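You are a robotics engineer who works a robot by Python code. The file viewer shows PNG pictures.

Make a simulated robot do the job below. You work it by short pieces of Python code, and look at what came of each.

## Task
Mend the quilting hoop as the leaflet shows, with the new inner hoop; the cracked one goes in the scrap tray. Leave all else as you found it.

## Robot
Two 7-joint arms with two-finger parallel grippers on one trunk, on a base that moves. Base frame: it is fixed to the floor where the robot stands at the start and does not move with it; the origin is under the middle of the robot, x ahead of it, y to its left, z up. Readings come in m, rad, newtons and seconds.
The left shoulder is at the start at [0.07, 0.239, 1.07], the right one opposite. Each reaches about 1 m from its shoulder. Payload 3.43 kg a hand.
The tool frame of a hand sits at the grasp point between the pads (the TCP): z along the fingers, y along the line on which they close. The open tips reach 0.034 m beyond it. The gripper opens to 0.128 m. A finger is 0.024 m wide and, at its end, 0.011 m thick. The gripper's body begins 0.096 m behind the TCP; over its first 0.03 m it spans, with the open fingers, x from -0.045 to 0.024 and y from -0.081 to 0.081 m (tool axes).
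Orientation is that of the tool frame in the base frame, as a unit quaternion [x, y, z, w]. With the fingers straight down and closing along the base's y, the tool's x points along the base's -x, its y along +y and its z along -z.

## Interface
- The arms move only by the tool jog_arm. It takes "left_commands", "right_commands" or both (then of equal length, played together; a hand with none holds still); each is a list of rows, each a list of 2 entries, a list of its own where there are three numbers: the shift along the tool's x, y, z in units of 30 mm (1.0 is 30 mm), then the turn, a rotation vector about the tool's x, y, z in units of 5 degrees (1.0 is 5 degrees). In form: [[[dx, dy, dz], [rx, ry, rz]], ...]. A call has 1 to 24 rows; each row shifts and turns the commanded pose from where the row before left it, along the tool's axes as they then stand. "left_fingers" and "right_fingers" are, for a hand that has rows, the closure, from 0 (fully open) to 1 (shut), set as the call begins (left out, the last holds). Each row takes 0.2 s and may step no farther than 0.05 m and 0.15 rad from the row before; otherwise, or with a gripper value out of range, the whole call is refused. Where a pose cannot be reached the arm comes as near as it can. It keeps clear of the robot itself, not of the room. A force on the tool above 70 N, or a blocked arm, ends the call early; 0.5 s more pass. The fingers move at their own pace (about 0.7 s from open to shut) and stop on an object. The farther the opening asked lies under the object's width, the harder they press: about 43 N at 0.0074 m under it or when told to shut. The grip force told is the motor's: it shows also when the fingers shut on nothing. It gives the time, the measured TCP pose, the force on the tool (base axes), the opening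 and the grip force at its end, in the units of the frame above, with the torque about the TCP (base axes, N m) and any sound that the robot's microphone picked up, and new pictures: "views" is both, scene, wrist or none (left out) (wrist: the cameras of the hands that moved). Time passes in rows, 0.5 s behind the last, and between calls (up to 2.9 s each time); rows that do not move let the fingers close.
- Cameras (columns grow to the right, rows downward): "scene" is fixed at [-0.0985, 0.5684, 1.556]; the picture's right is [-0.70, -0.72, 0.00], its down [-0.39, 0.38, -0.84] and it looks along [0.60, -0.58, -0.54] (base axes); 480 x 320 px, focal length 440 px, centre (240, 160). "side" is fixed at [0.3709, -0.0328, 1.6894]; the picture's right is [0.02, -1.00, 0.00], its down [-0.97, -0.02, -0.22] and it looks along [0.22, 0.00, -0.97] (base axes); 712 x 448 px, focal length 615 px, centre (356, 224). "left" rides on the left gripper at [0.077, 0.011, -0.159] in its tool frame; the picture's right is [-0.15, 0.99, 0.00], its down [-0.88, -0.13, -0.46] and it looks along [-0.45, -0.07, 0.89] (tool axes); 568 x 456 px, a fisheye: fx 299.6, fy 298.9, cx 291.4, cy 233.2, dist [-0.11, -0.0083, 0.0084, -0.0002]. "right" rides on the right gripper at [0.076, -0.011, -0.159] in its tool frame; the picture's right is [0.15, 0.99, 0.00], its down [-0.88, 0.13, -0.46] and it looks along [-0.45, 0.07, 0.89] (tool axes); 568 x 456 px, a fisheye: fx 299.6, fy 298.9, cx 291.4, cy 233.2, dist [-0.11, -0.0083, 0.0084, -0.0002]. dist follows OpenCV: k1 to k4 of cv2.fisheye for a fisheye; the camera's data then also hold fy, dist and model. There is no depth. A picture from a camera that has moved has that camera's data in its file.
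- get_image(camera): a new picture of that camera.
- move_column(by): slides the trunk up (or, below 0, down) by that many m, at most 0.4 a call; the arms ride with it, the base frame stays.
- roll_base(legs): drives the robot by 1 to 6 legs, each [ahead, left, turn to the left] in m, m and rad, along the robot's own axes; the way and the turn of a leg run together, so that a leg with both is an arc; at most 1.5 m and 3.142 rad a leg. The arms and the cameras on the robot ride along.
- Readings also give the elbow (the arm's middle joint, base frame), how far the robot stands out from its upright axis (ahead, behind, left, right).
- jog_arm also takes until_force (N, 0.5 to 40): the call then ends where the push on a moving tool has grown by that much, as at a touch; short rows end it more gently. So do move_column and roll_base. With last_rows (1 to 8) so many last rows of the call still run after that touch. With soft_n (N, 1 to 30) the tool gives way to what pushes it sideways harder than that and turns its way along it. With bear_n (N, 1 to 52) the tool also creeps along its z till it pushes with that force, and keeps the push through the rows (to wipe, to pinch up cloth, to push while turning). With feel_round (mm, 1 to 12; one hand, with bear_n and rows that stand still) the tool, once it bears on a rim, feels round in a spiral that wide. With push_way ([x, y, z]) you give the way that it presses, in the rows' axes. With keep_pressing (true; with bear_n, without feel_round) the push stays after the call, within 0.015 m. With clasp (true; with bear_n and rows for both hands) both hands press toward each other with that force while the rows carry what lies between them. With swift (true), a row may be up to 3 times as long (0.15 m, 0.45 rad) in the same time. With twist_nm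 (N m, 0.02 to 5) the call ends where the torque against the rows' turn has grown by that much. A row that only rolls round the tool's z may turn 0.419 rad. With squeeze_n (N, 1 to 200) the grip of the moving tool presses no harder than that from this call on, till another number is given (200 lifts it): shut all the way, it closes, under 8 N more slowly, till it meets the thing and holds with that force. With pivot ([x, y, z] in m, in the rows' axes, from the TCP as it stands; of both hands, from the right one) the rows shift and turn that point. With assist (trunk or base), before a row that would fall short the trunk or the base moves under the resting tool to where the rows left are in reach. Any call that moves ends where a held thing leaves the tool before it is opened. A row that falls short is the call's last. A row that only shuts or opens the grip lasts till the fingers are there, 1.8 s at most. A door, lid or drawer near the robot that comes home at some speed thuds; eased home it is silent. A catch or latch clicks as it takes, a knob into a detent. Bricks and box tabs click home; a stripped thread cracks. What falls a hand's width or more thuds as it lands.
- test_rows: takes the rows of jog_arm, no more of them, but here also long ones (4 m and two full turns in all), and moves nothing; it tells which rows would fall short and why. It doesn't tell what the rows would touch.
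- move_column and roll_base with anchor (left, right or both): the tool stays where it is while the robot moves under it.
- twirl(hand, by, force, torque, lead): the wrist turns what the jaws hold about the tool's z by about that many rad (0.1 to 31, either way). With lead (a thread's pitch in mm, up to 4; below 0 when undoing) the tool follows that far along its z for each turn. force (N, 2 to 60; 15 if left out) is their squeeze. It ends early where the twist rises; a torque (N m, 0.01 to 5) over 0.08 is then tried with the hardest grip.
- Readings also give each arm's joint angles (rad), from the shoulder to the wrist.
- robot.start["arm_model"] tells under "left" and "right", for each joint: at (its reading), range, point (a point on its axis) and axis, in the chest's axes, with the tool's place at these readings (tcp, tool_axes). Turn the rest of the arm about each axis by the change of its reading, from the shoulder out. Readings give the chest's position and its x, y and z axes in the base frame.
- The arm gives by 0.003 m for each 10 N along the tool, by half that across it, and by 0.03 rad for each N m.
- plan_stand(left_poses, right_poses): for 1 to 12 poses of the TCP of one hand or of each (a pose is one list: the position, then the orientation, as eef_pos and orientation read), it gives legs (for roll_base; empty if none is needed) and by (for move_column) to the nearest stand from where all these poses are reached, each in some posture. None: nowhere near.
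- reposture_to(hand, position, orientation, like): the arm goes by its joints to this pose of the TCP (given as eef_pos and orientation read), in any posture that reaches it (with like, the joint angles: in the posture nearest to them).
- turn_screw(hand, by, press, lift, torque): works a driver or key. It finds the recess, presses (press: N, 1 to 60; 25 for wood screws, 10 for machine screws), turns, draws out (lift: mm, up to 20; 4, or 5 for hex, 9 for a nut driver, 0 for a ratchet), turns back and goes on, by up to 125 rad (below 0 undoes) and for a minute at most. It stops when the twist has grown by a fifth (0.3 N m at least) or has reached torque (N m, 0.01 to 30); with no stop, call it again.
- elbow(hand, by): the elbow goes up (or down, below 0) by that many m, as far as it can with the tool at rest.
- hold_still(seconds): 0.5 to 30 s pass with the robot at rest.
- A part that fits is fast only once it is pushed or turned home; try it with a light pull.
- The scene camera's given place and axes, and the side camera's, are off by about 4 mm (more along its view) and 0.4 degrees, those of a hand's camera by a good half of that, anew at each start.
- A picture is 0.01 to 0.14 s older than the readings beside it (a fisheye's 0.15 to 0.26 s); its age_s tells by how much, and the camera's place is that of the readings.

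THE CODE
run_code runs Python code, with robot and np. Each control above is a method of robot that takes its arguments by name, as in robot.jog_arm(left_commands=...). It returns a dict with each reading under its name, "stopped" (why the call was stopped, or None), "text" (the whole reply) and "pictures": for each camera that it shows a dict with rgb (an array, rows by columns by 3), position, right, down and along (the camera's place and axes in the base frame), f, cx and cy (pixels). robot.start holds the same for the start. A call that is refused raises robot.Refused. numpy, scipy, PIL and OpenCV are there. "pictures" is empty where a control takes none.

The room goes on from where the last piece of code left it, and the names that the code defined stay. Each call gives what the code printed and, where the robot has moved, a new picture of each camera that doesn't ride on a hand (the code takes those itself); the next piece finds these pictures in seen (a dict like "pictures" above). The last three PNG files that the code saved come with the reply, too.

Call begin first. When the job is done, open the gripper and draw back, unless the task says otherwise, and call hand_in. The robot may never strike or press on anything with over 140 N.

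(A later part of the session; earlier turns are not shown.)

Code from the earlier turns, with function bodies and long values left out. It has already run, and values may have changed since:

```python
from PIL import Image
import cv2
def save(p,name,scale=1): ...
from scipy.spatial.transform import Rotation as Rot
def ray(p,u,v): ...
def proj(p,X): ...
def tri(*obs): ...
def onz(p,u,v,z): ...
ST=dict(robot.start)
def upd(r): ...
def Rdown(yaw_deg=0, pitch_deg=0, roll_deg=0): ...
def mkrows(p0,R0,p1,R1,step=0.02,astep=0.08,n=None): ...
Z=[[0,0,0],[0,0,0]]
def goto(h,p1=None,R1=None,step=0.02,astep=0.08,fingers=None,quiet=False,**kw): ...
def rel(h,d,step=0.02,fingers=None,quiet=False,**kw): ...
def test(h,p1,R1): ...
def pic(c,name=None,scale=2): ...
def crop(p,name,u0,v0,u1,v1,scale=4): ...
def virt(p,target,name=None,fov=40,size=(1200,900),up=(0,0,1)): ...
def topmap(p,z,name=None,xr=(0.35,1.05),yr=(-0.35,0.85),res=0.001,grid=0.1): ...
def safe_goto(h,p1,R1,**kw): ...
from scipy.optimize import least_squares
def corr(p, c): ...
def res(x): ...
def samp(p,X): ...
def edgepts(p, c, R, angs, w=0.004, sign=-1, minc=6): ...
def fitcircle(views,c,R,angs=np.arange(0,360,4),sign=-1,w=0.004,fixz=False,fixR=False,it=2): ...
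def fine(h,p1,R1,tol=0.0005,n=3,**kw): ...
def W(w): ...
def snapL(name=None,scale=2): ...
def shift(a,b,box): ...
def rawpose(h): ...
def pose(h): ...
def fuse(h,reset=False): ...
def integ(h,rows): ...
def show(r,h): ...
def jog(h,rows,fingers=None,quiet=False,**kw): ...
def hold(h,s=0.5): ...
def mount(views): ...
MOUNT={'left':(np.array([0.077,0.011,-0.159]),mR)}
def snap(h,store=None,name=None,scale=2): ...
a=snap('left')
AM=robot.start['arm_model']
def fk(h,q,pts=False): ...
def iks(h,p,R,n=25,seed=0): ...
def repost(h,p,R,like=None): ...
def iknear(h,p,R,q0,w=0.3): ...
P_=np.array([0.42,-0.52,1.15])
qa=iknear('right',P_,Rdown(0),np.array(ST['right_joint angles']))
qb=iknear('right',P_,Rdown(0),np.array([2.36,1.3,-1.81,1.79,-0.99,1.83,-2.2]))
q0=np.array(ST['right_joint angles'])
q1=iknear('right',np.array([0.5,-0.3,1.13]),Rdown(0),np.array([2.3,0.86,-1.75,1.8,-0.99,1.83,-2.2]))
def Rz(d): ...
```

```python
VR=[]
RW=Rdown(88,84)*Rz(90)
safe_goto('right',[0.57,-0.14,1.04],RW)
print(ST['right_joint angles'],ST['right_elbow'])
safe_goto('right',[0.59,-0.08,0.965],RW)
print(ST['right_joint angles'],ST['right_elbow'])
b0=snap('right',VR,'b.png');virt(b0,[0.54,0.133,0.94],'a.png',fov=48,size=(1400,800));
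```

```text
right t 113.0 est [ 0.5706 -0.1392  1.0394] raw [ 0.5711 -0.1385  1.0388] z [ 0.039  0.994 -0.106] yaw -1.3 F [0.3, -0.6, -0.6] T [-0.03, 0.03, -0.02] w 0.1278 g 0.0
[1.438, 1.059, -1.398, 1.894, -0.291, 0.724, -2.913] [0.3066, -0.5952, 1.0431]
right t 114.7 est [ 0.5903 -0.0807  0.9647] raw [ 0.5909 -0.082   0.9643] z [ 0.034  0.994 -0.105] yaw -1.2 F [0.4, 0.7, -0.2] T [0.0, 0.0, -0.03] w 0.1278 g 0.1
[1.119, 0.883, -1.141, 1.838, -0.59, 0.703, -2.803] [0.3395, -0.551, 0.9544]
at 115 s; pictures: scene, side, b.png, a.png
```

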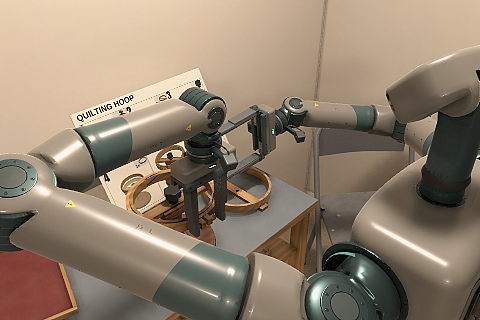

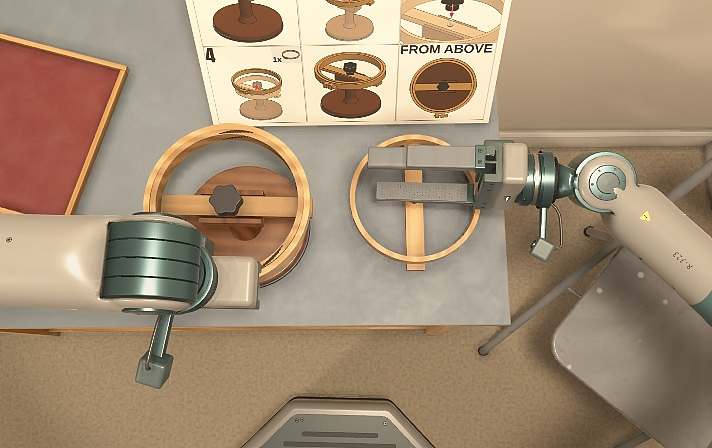

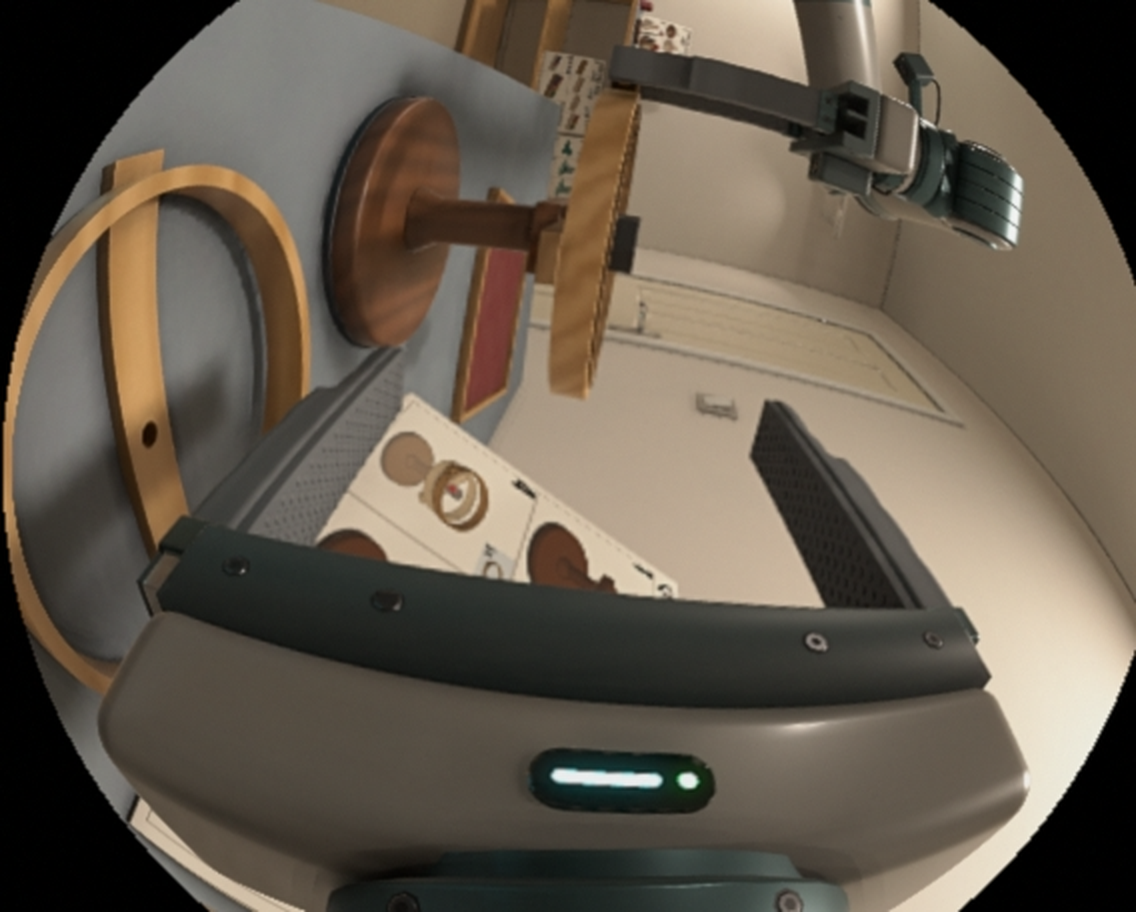

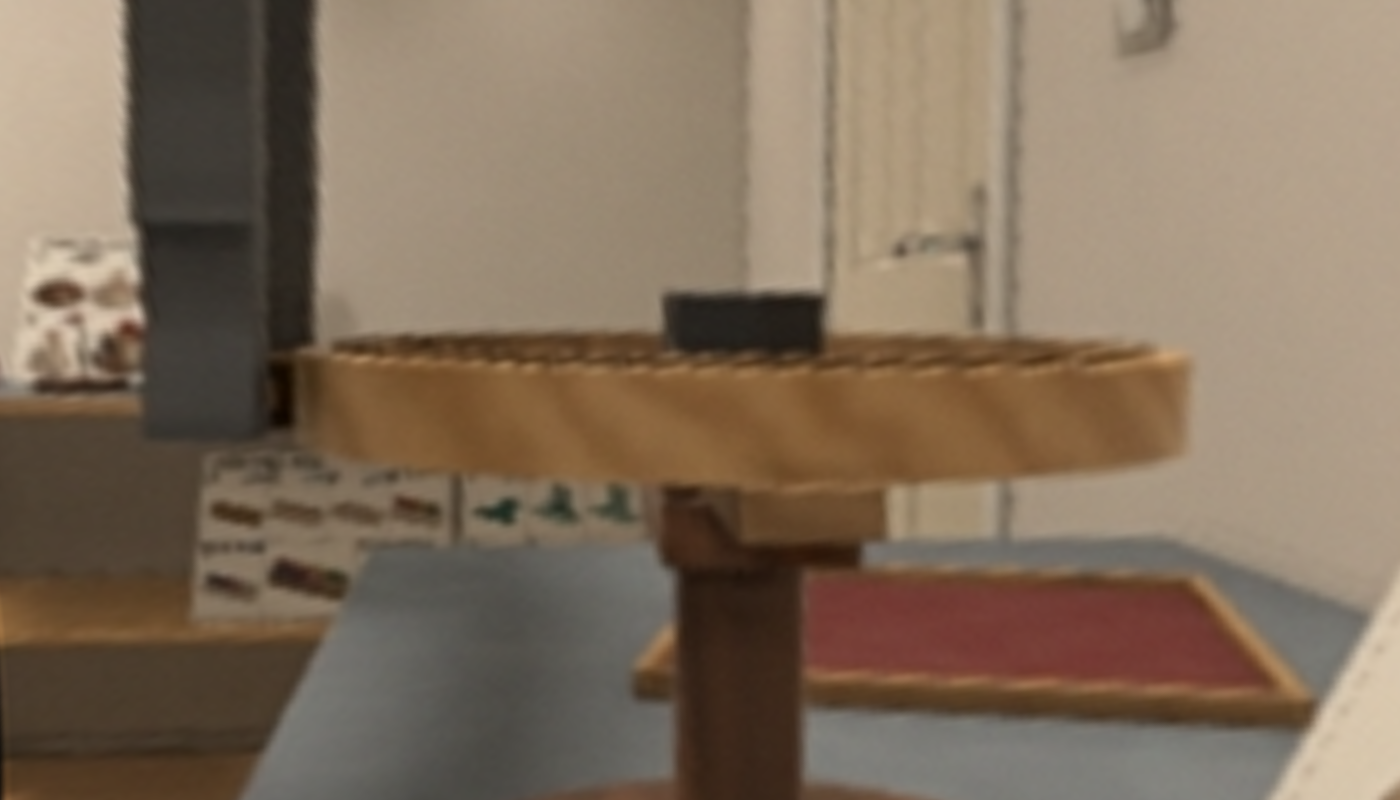

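```python
jog('left',[Z]*3,fingers=W(0.05),quiet=True)
jog('left',[Z]*5,fingers=1.0,squeeze_n=10,quiet=True)
jog('left',[Z]*4,fingers=1.0,squeeze_n=200)
hold('left',2)
G_OUT=pose('left');aG=snap('left')
rel('left',[0,0,0.006],step=0.001,until_force=4)
hold('left',2)
b=snap('right');virt(b,[0.54,0.133,0.94],'a.png',fov=48,size=(1400,800));
```

```text
left t 118.8 est [0.4385 0.131  0.9699] raw [0.4389 0.1322 0.9705] z [-0.    -0.001 -1.   ] yaw 0.1 F [0.5, 0.0, 0.5] T [0.01, 0.1, 0.0] w 0.0453 g 41.9
left t 120.8 est [0.4385 0.1311 0.9699] raw [0.4385 0.1318 0.9705] z [-0.    -0.001 -1.   ] yaw 0.1 F [-0.5, 0.1, 0.3] T [0.02, 0.1, 0.0] w 0.0453 g 41.0
left t 123.0 est [0.4385 0.131  0.9759] raw [0.4387 0.13   0.9756] z [-0.    -0.001 -1.   ] yaw 0.1 F [-0.1, 0.3, 0.1] T [-0.04, 0.08, 0.01] w 0.0453 g 41.3
left t 125.0 est [0.4385 0.131  0.9759] raw [0.4386 0.1299 0.9756] z [-0. -0. -1.] yaw 0.1 F [0.1, 0.1, -0.6] T [0.04, 0.09, 0.03] w 0.0453 g 41.6
at 126 s; pictures: scene, side, a.png
```

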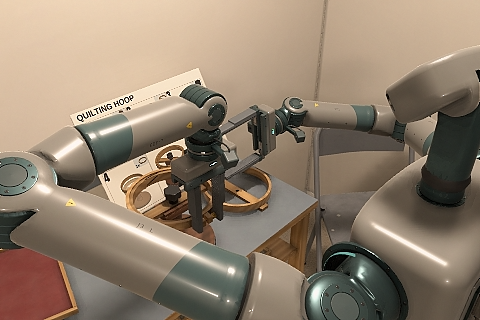

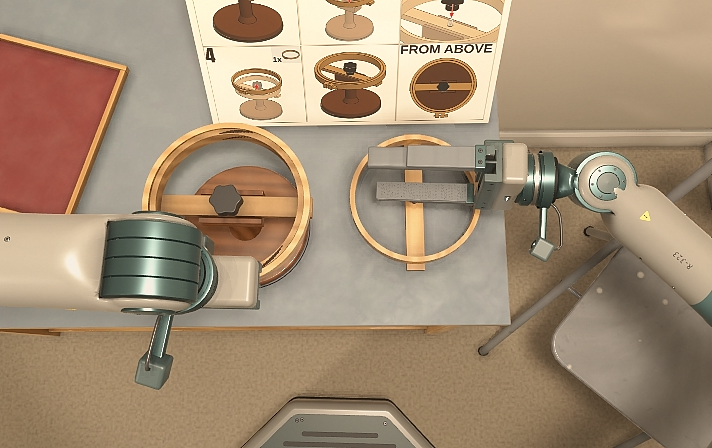

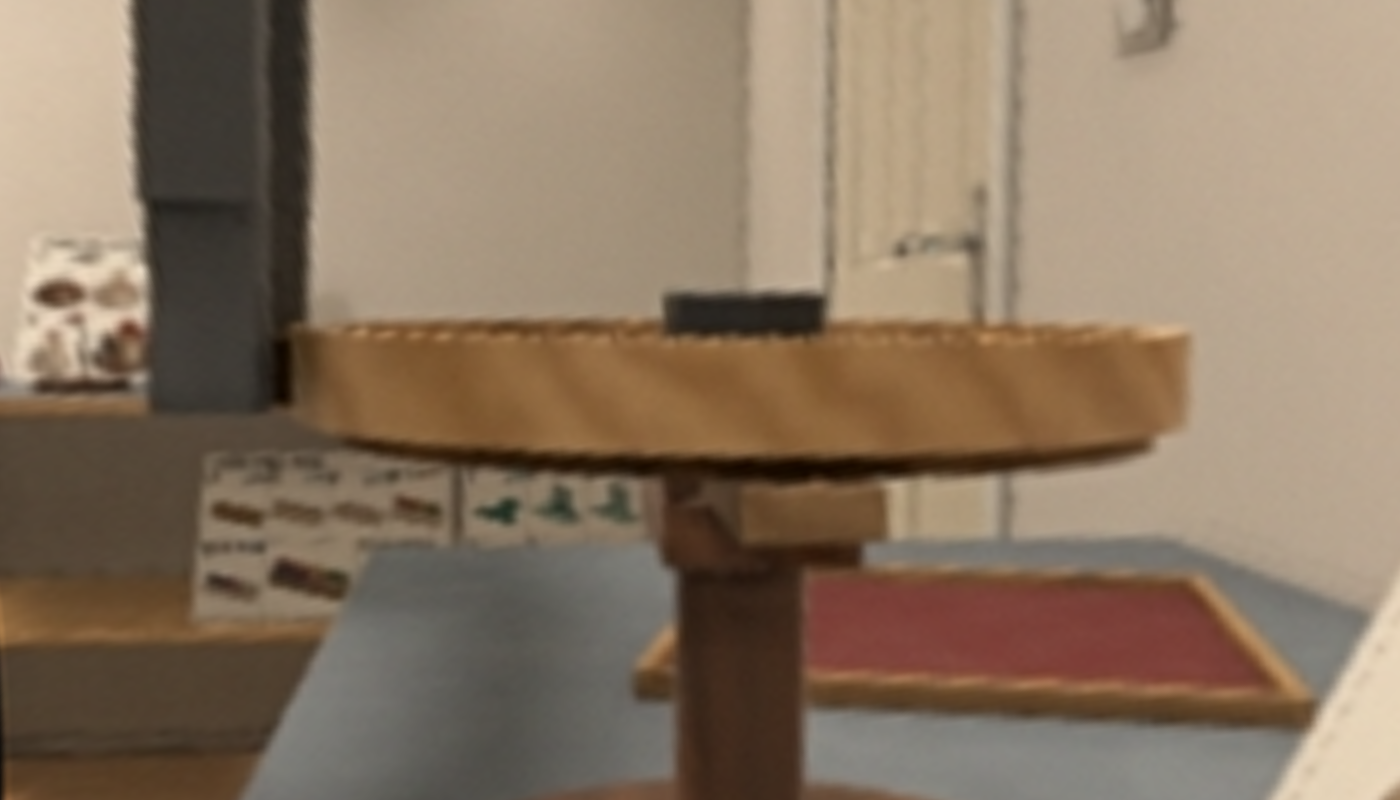

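```python
r=rel('left',[0,0,0.02],step=0.002,until_force=4)
if not r['stopped']: r=rel('left',[0,0,0.035],step=0.005,until_force=4)
b=snap('right');virt(b,[0.54,0.133,0.96],'a.png',fov=48,size=(1400,800));
aH=snap('left',None,'b.png')
```

```text
left t 128.4 est [0.4386 0.1309 0.996 ] raw [0.4392 0.1307 0.9969] z [-0. -0. -1.] yaw 0.1 F [0.5, -0.2, -0.5] T [-0.01, 0.05, 0.0] w 0.0453 g 40.8
left t 130.3 est [0.4386 0.1309 1.0311] raw [0.4387 0.1308 1.0316] z [-0. -0. -1.] yaw 0.1 F [-0.5, -0.4, -1.2] T [-0.05, 0.08, -0.01] w 0.0453 g 41.1
at 131 s; pictures: scene, side, a.png, b.png
```

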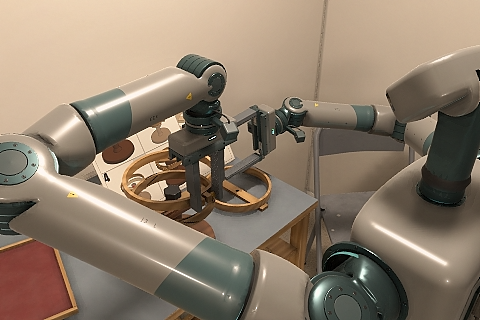

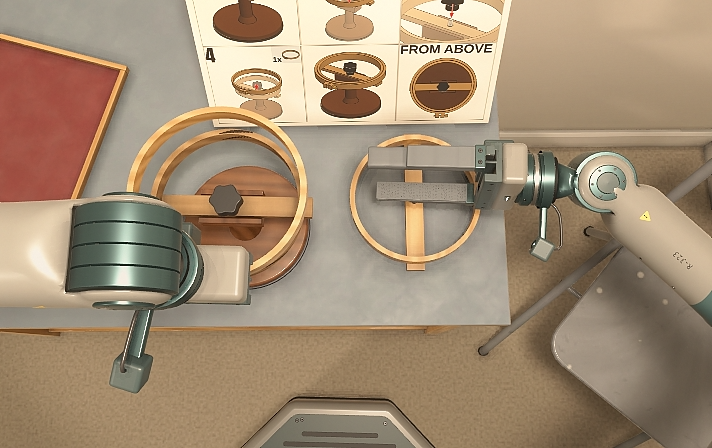

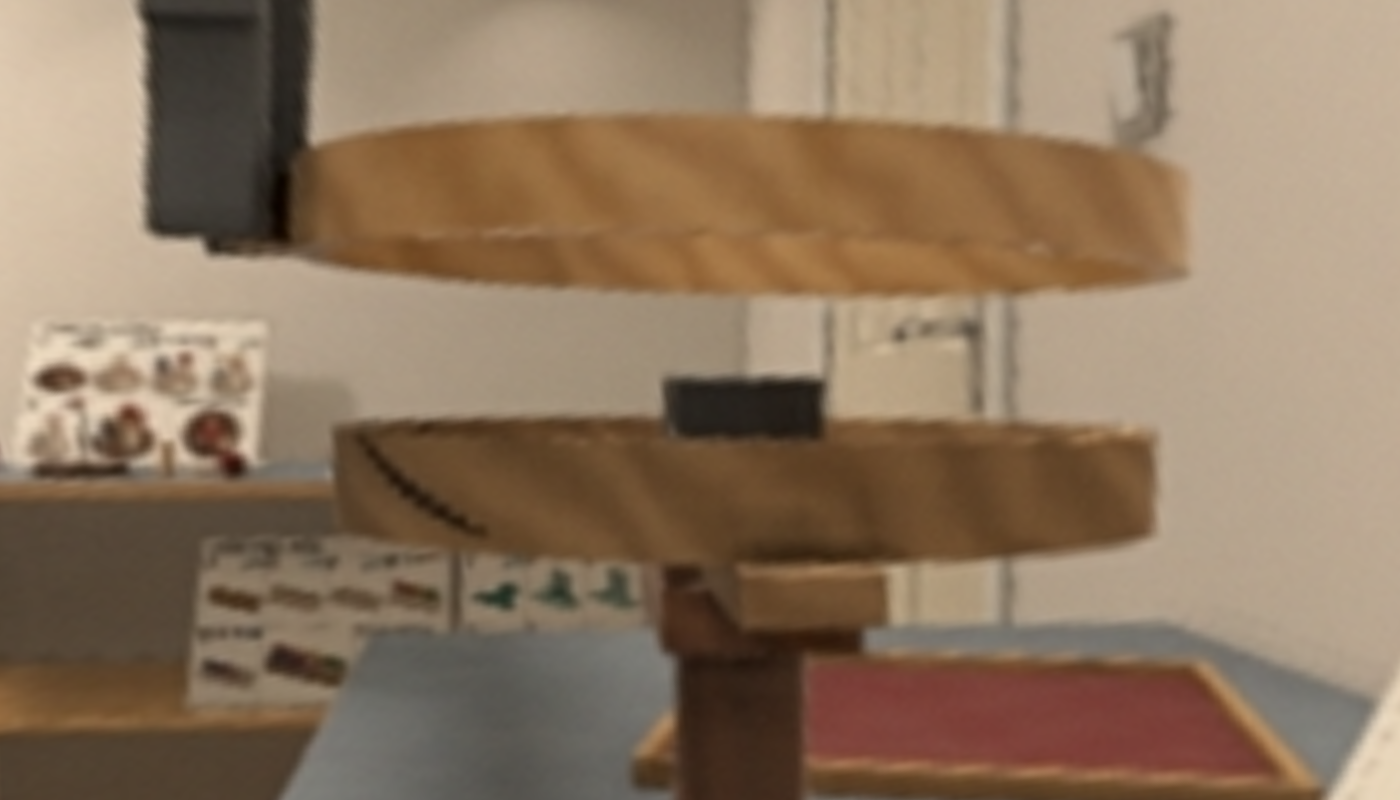

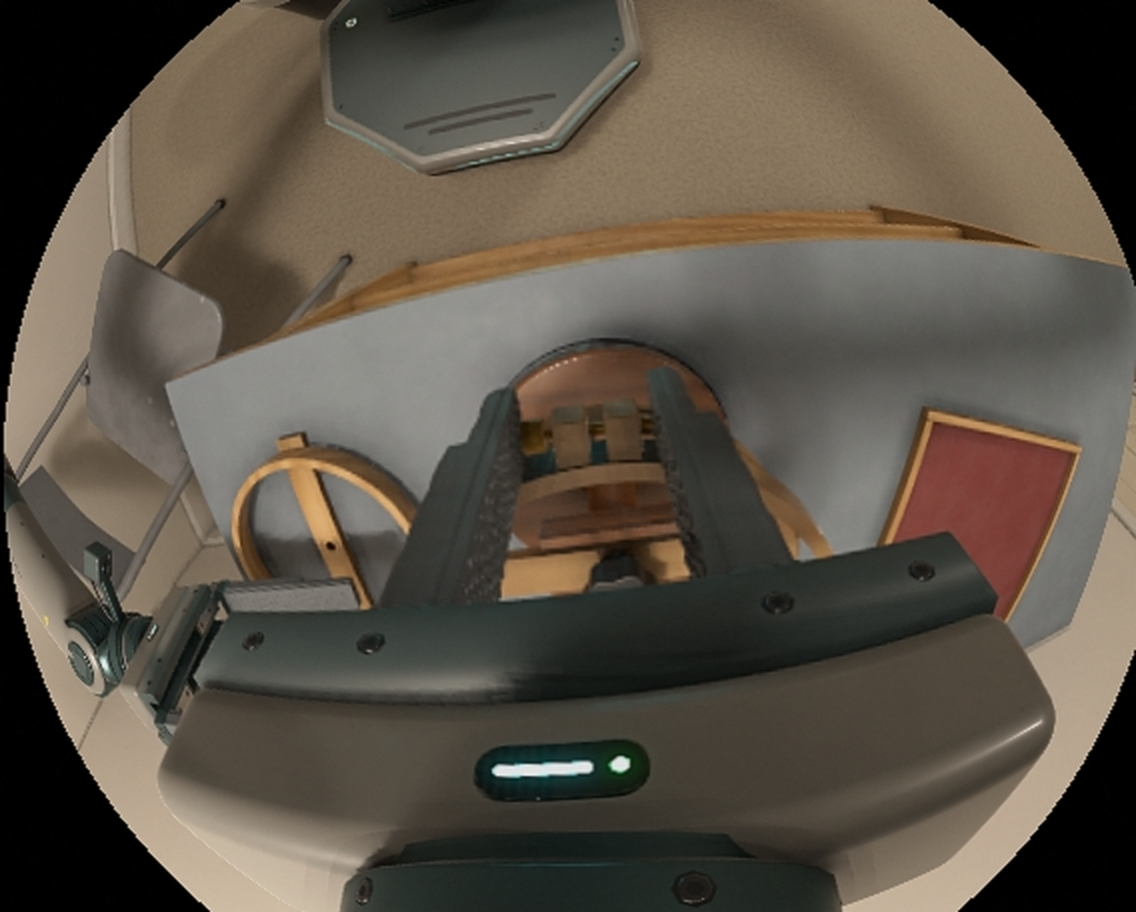

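```python
safe_goto('left',[0.42,0.40,1.03],Rdown(0),step=0.012)
safe_goto('left',[0.378,0.675,0.92],Rdown(0),step=0.012)
print(ST['left_joint angles'],ST['left_elbow'])
a=snap('left',None,'b.png')
topmap(a,0.80,'a.png',xr=(0.25,0.75),yr=(0.3,0.95),res=0.0006,grid=0.05);
```

```text
left t 137.1 est [0.4206 0.4004 1.0303] raw [0.4215 0.401  1.0308] z [-0. -0. -1.] yaw -0.0 F [-0.6, 0.1, -1.4] T [0.0, 0.1, 0.01] w 0.0453 g 41.7
NOT MOVED: left hand would fall short: row 15 (row 15: joint 7 at its end (1 is at the shoulder); short by 0.016 m and 0.0 rad; another posture of the arm reaches the last pose; with assist the robot looks for a place from which the rows are in reach)
Traceback (most recent call last):
  File "code28", line 3, in <module>
    safe_goto('left',[0.378,0.675,0.92],Rdown(0),step=0.012)
    ~~~~~~~~~^^^^^^^^^^^^^^^^^^^^^^^^^^^^^^^^^^^^^^^^^^^^^^^
  File "code9", line 13, in safe_goto
    print('NOT MOVED:',t); raise RuntimeError('reach')
                           ^^^^^^^^^^^^^^^^^^^^^^^^^^^
RuntimeError: reach
at 137 s; pictures: scene, side
```

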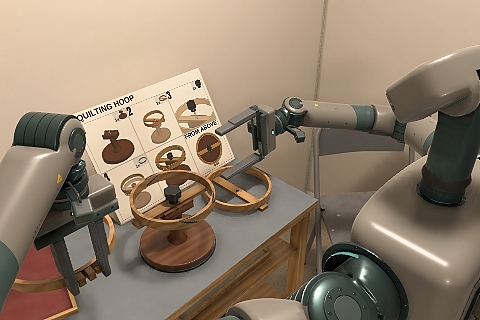

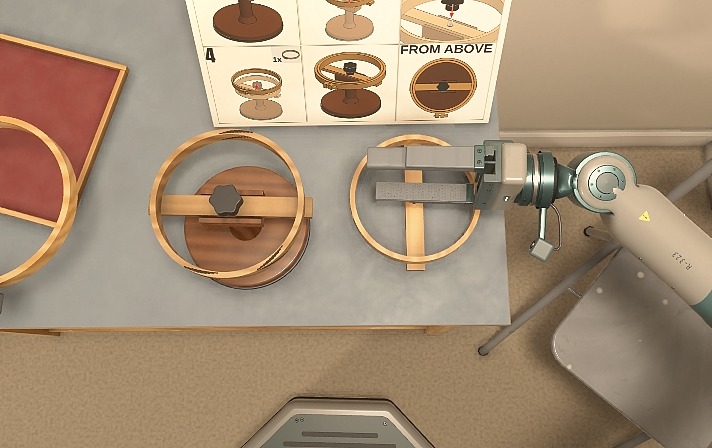

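```python
safe_goto('left',[0.415,0.590,0.92],Rdown(50),step=0.012,astep=0.05)
print(ST['left_joint angles'],ST['left_elbow'])
a=snap('left',None,'b.png')
im=topmap(a,0.80,None,xr=(0.25,0.75),yr=(0.3,0.95),res=0.0006,grid=0.05)
c=pose('left')[0]+pose('left')[1].apply([-0.117,0,0]);print(c)
cv2.circle(im,(int((0.95-c[1])/0.0006),int((0.75-c[0])/0.0006)),int(0.103/0.0006),(255,0,0),1);Image.fromarray(im).save('a.png')
```

```text
left t 141.6 est [0.4146 0.5894 0.9212] raw [0.4141 0.5887 0.9227] z [ 0.     0.001 -1.   ] yaw 50.0 F [0.3, -0.1, -0.6] T [-0.08, 0.02, -0.01] w 0.0453 g 41.7
[1.848, 1.592, -1.593, 1.932, -1.492, 1.808, -1.922] [0.0917, 0.6678, 1.0768]
[0.4898 0.6791 0.9213]
at 142 s; pictures: scene, side, b.png, a.png
```

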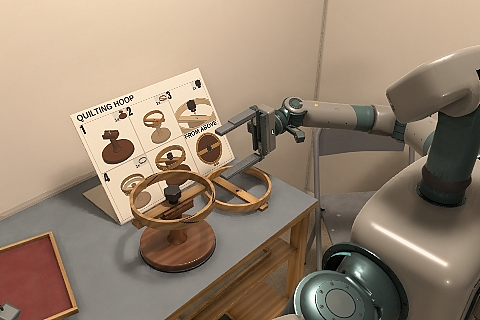

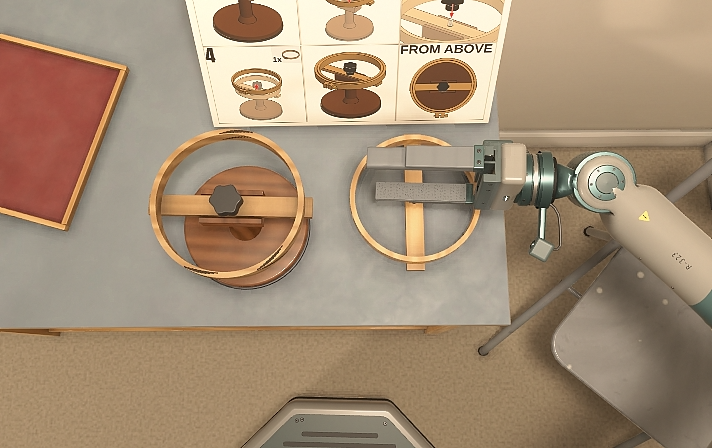

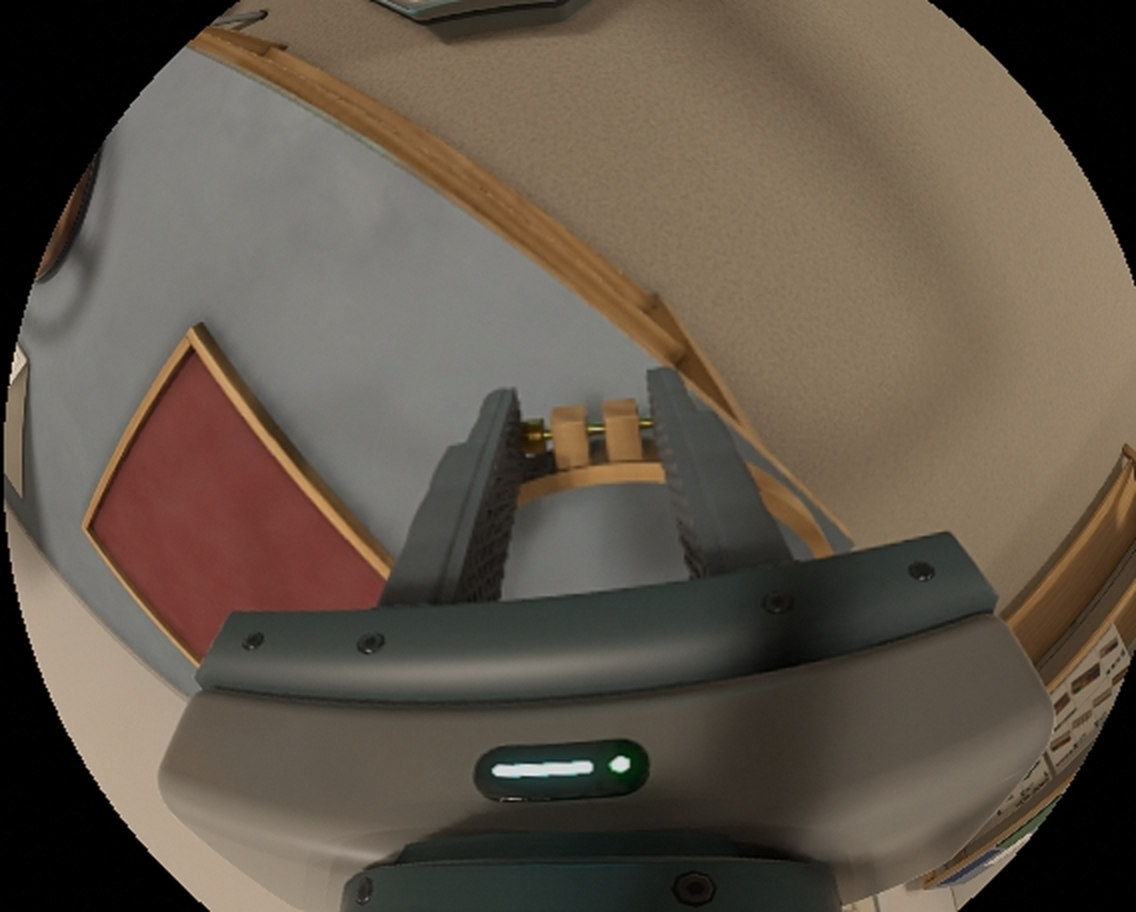

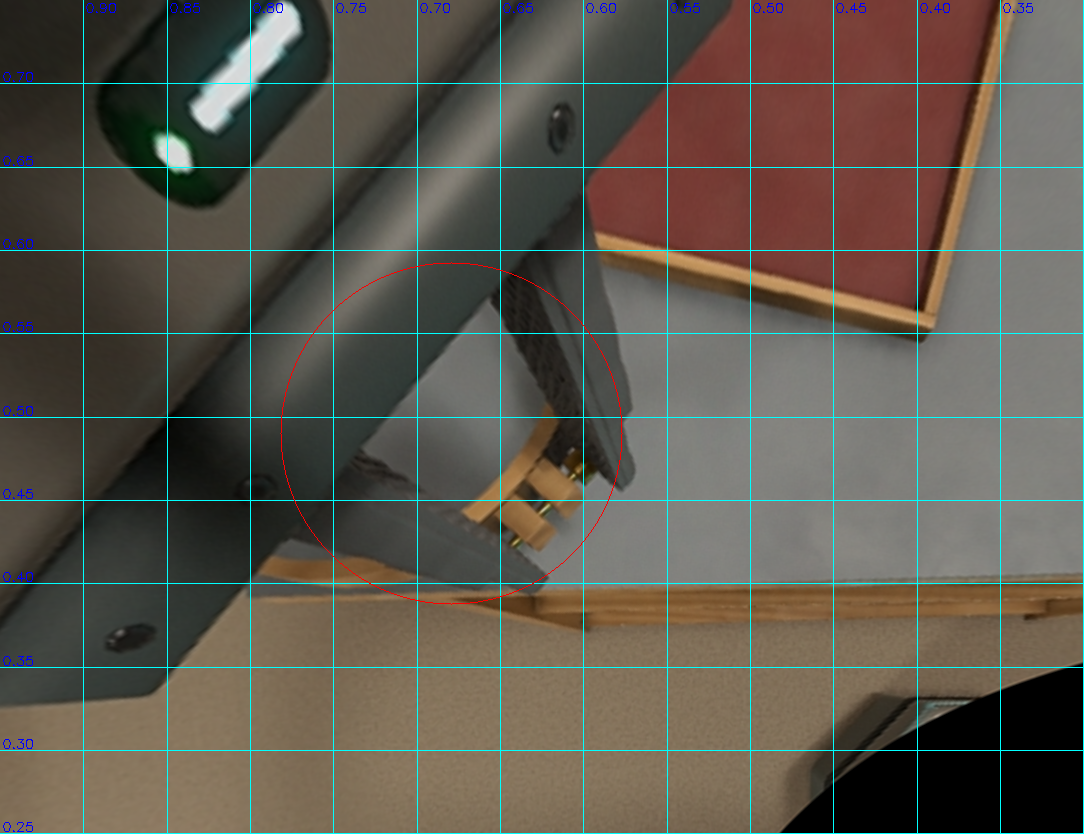

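```python
r=goto('left',[0.417,0.590,0.848],Rdown(50),step=0.006,until_force=4)
if not r['stopped']:
    for z in (0.842,0.839,0.837,0.8355):
        r=goto('left',[0.417,0.590,z],Rdown(50),step=0.001,until_force=2.5,quiet=True)
        hold('left',1.0)
        if r['stopped']: break
a=snap('left',None,'b.png')
```

```text
left t 145.4 est [0.4169 0.5903 0.8486] raw [0.4167 0.591  0.8497] z [-0.001  0.    -1.   ] yaw 50.0 F [0.4, 0.2, -0.3] T [-0.07, 0.05, -0.01] w 0.0453 g 41.3
left t 148.4 est [0.4169 0.5899 0.8417] raw [0.4166 0.5897 0.8407] z [-0.  0. -1.] yaw 50.0 F [-0.3, -0.1, -0.6] T [-0.09, 0.05, 0.02] w 0.0453 g 41.6
left t 150.3 est [0.417  0.5901 0.839 ] raw [0.417  0.5904 0.8386] z [ 0.     0.001 -1.   ] yaw 50.0 F [0.4, 0.3, -0.6] T [0.02, -0.02, 0.0] w 0.0453 g 41.8
left t 152.2 est [0.417  0.59   0.8371] raw [0.4171 0.5901 0.8373] z [-0.  0. -1.] yaw 50.0 F [0.4, 0.3, 0.9] T [0.03, -0.11, 0.0] w 0.0453 g 41.3
left t 154.1 est [0.4171 0.5901 0.8356] raw [0.4173 0.5904 0.8363] z [-0.  0. -1.] yaw 50.0 F [0.5, 0.5, 1.8] T [0.07, 0.07, 0.02] w 0.0453 g 40.9
at 155 s; pictures: scene, side, b.png
```

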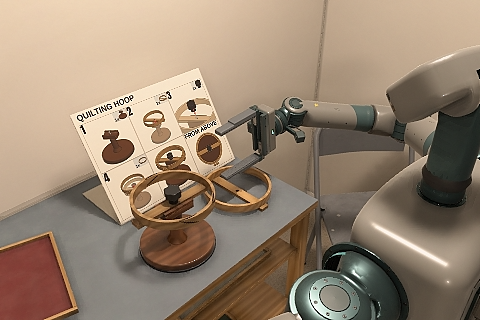

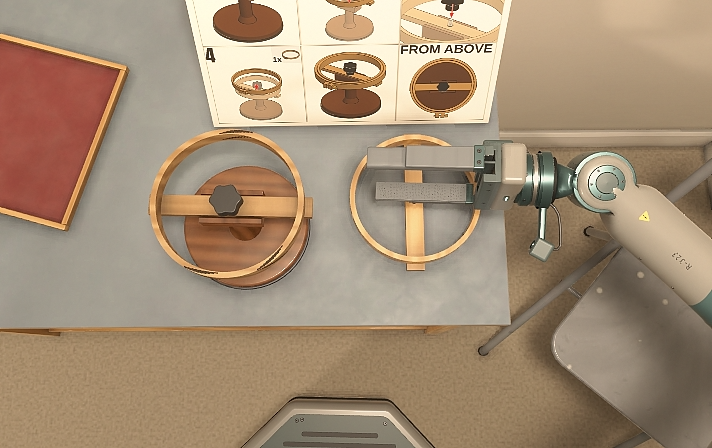

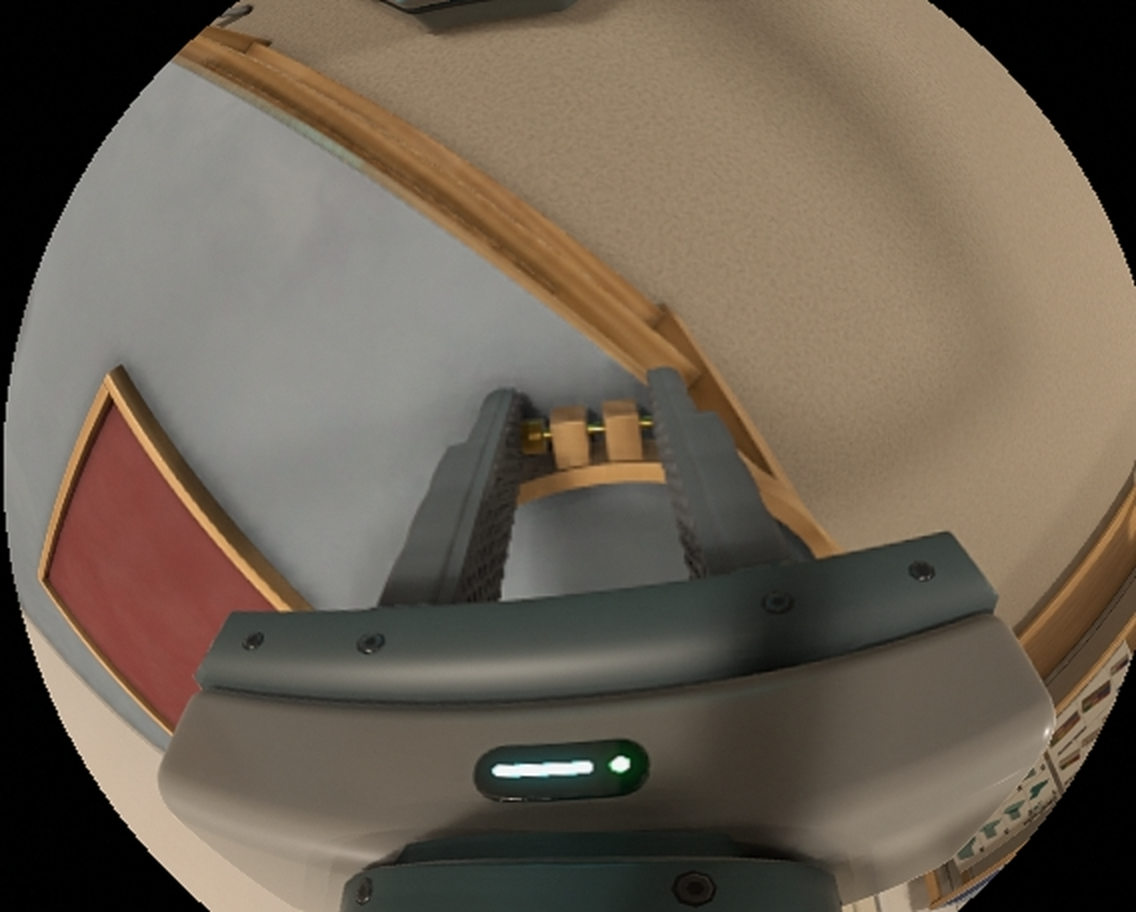

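```python
P_OUT=pose('left');aT=a
jog('left',[Z]*4,fingers=W(0.065))
aT2=snap('left')
rel('left',[0,0,0.06],step=0.01,quiet=True)
safe_goto('left',[0.53,0.66,1.0],Rdown(50),fingers=0.0)
a=snap('left',None,'b.png');aOutT=a
print(fitcircle([a],[0.492,0.68,0.822],0.103,fixz=True,w=0.006,it=3))
topmap(a,0.81,'a.png',xr=(0.3,0.95),yr=(0.25,0.9),res=0.0007,grid=0.05);
```

```text
left t 155.5 est [0.4171 0.5901 0.8357] raw [0.4175 0.5905 0.8359] z [-0.001  0.    -1.   ] yaw 50.0 F [0.4, 0.4, 0.1] T [-0.02, -0.01, 0.03] w 0.065 g 0.0
left t 160.2 est [0.53   0.6598 1.0001] raw [0.53   0.6594 1.0004] z [ 0.  0. -1.] yaw 50.0 F [0.2, -0.8, 0.3] T [-0.04, 0.01, 0.01] w 0.1278 g 0.0
(array([0.4921, 0.6792, 0.822 , 0.1023]), 82, 0.1)
at 161 s; pictures: scene, side, b.png, a.png
```

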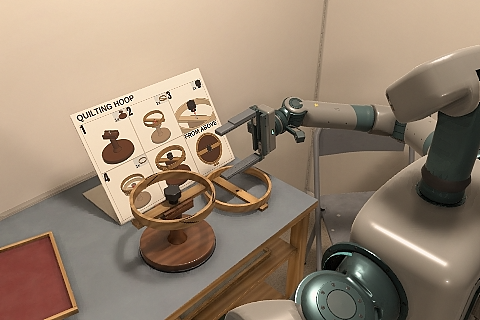

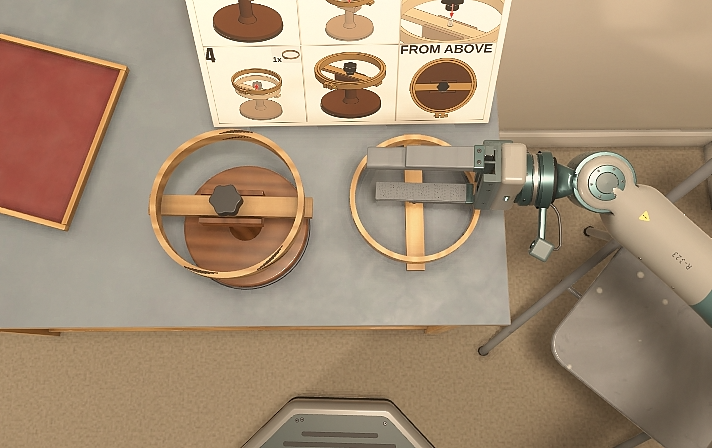

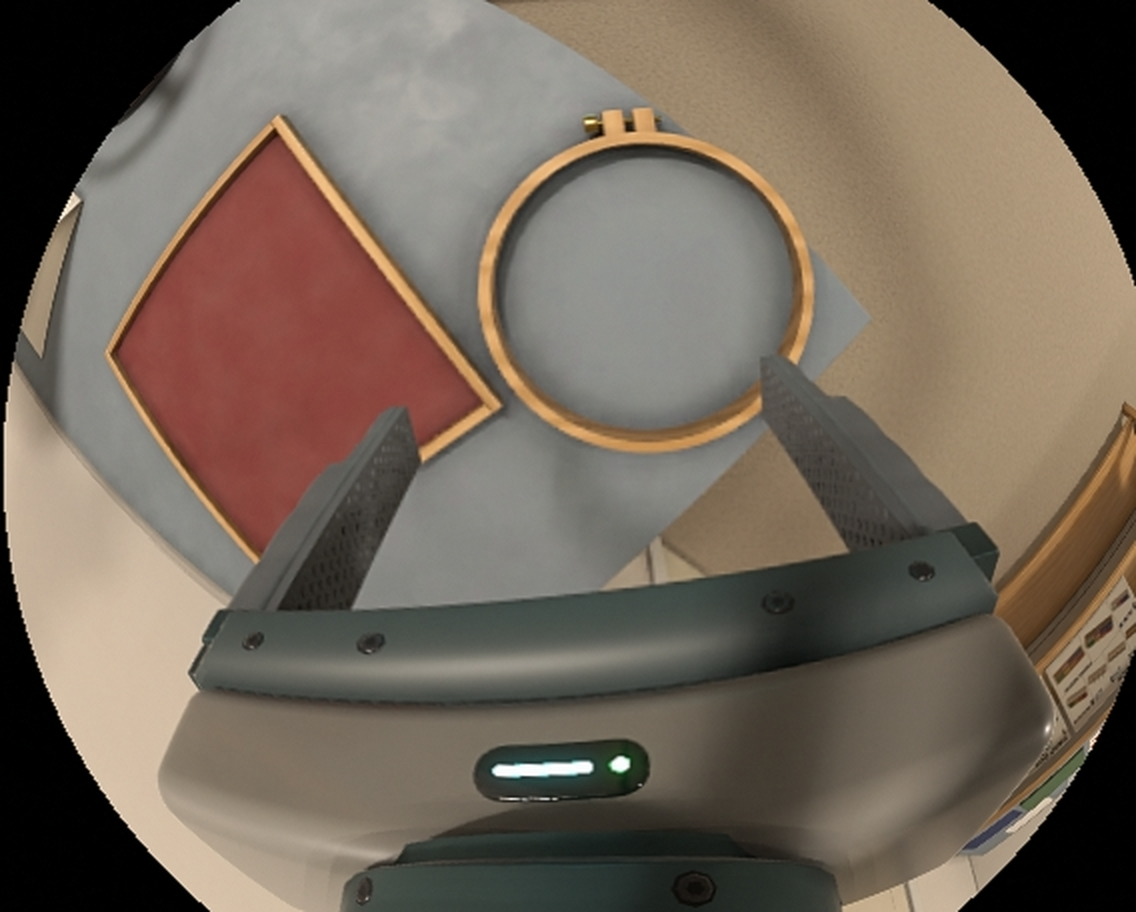

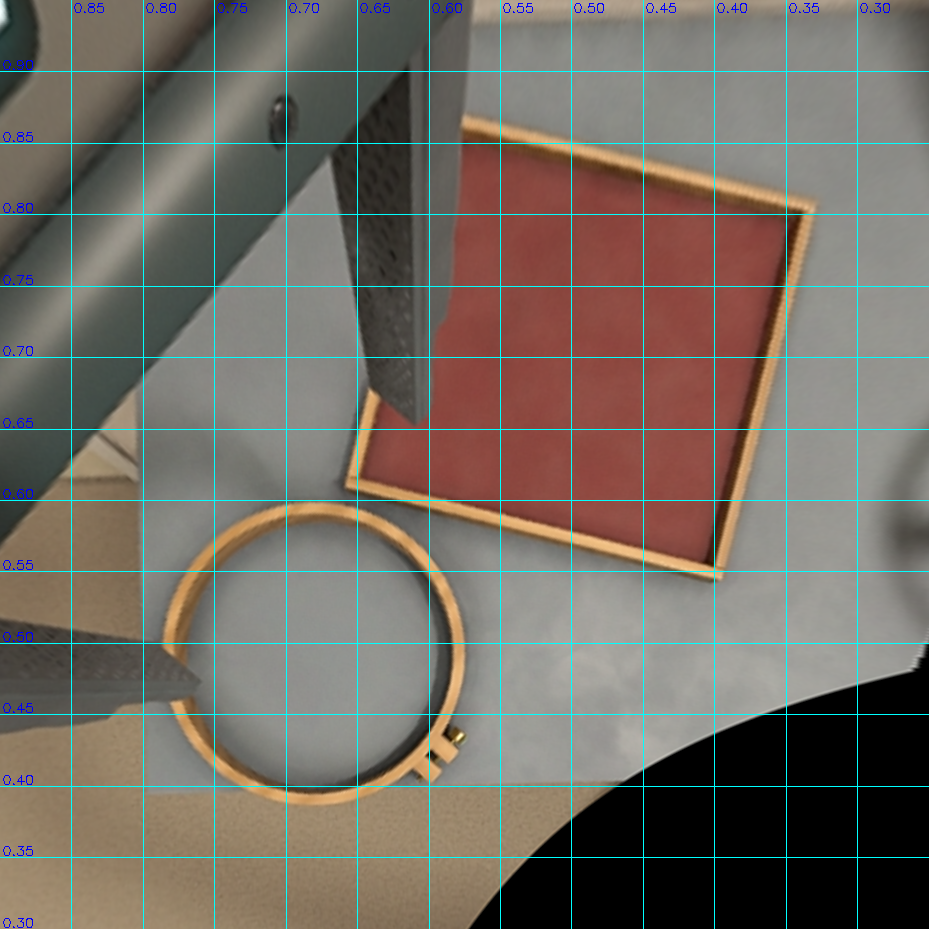

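```python
safe_goto('left',[0.50,0.52,1.08],Rdown(20),quiet=True)
safe_goto('right',[0.56,-0.13,1.08],RW,quiet=True)
safe_goto('right',[0.57,-0.08,1.08],Rdown(0));snap('right',VR)
safe_goto('right',[0.59,0.125,1.05],Rdown(0));snap('right',VR,'a.png')
print(ST['right_joint angles'],ST['right_elbow'])
safe_goto('right',[0.56,0.15,1.05],Rdown(90),astep=0.12);snap('right',VR,'b.png')
print(ST['right_joint angles'],ST['right_elbow'])
safe_goto('right',[0.53,0.135,1.05],Rdown(175),astep=0.12);snap('right',VR,'c.png')
print(ST['right_joint angles'],ST['right_elbow'])
```

```text
right t 169.8 est [ 0.5694 -0.0807  1.0802] raw [ 0.5682 -0.0819  1.0807] z [-0.002 -0.002 -1.   ] yaw 0.0 F [0.9, -0.1, 0.0] T [0.0, -0.04, -0.03] w 0.1278 g 0.1
right t 173.1 est [0.5901 0.1248 1.0501] raw [0.5903 0.1244 1.0502] z [-0. -0. -1.] yaw 0.0 F [0.4, -0.8, 0.1] T [0.04, 0.0, 0.0] w 0.1278 g 0.0
[1.983, -0.042, -1.595, 1.225, -1.173, 1.667, -1.864] [0.4609, -0.1887, 1.2402]
NOT MOVED: right hand would fall short: row 18, 19, 20 (row 18: joint 6, 7 at its end (1 is at the shoulder); short by 0.001 m and 0.07 rad; another posture of the arm reaches the last pose; with assist the robot looks for a place from which the rows are in reach)
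Traceback (most recent call last):
  File "code32", line 7, in <module>
    safe_goto('right',[0.56,0.15,1.05],Rdown(90),astep=0.12);snap('right',VR,'b.png')
    ~~~~~~~~~^^^^^^^^^^^^^^^^^^^^^^^^^^^^^^^^^^^^^^^^^^^^^^^
  File "code9", line 13, in safe_goto
    print('NOT MOVED:',t); raise RuntimeError('reach')
                           ^^^^^^^^^^^^^^^^^^^^^^^^^^^
RuntimeError: reach
at 174 s; pictures: scene, side, a.png
```

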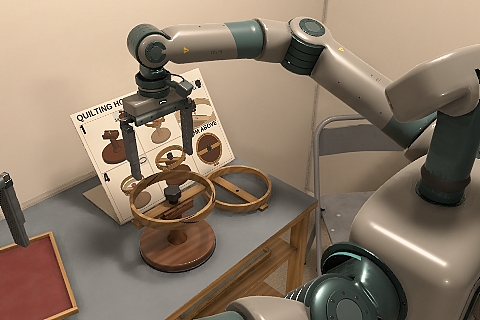

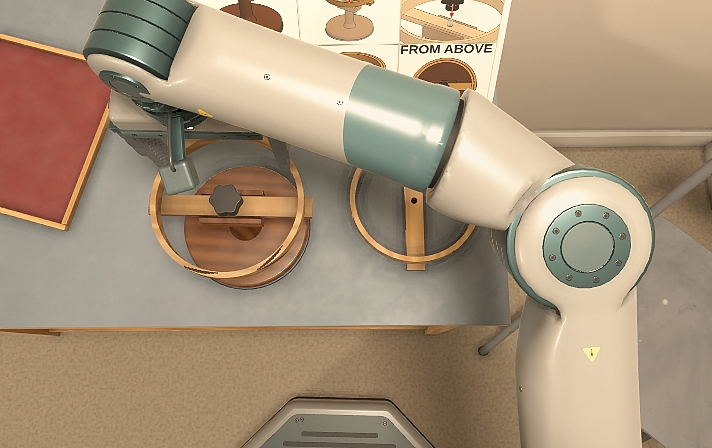

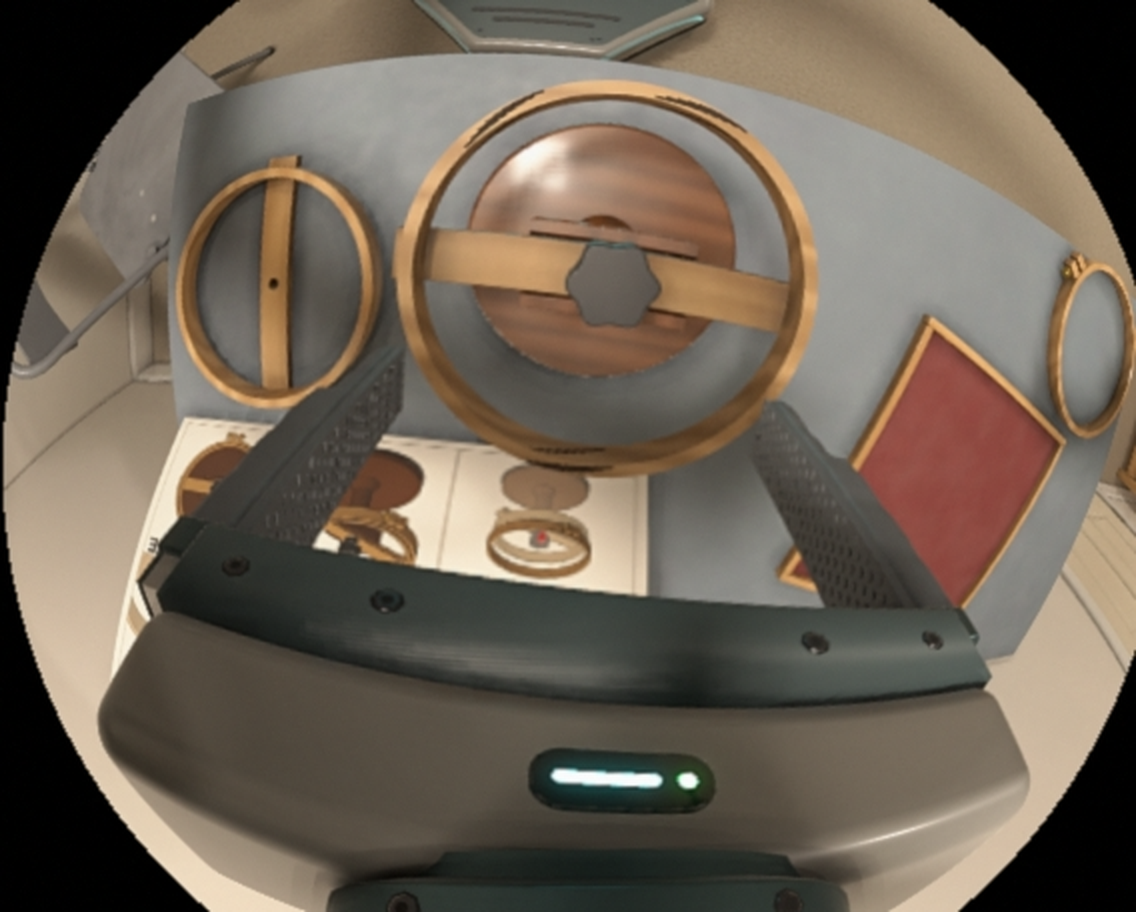

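```python
safe_goto('right',[0.555,0.11,1.05],Rdown(-90),astep=0.12);snap('right',VR,'b.png')
print(ST['right_joint angles'],ST['right_elbow'])
safe_goto('right',[0.53,0.135,1.05],Rdown(-175),astep=0.12);snap('right',VR,'c.png')
print(ST['right_joint angles'],ST['right_elbow'])
mp,mRr=mount(VR);print(mp,mRr.as_matrix().T)
MOUNT['right']=(np.array([0.076,-0.011,-0.159]),mRr)
def remount(p,h):
    q=dict(p);q['position']=p['tcp']+p['R'].apply(MOUNT[h][0]);M=(p['R']*MOUNT[h][1]).as_matrix();q['right'],q['down'],q['along']=M[:,0],M[:,1],M[:,2];return q
VR=[remount(p,'right') for p in VR]
for p in VR[2:]:
    print(fitcircle([p],[0.5553,0.1327,0.956],0.094,w=0.005,fixz=True,it=3))
print(fitcircle(VR[2:],[0.5553,0.1327,0.956],0.094,w=0.005,it=3))
```

```text
right t 177.1 est [0.5548 0.1105 1.0499] raw [0.5543 0.1115 1.0498] z [ 0.002 -0.001 -1.   ] yaw -90.0 F [0.3, -0.7, -1.0] T [-0.01, 0.0, -0.02] w 0.1278 g 0.0
[2.157, 0.002, -1.81, 1.398, -0.956, 1.468, -0.281] [0.4283, -0.2072, 1.3021]
right t 180.7 est [0.53   0.1346 1.05  ] raw [0.5301 0.134  1.0499] z [ 0.001  0.    -1.   ] yaw -175.0 F [-0.9, 0.3, 0.0] T [-0.01, 0.01, -0.01] w 0.1278 g 0.0
[2.36, -0.105, -2.058, 1.422, -0.667, 1.274, 1.087] [0.3811, -0.1667, 1.3591]
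[0.0505 0.0878 0.0646]
[ 0.076  -0.012  -0.1581] [[ 0.1476  0.9891  0.0002]
 [-0.8804  0.1315 -0.4557]
 [-0.4507  0.0671  0.8902]]
(array([0.5525, 0.132 , 0.956 , 0.0947]), 87, 0.1)
(array([0.5555, 0.1349, 0.956 , 0.0944]), 85, 0.22)
(array([0.5601, 0.1326, 0.956 , 0.0946]), 90, 0.16)
(array([0.5565, 0.1311, 0.9369, 0.1017]), 260, 0.45)
at 181 s; pictures: scene, side, b.png, c.png
```

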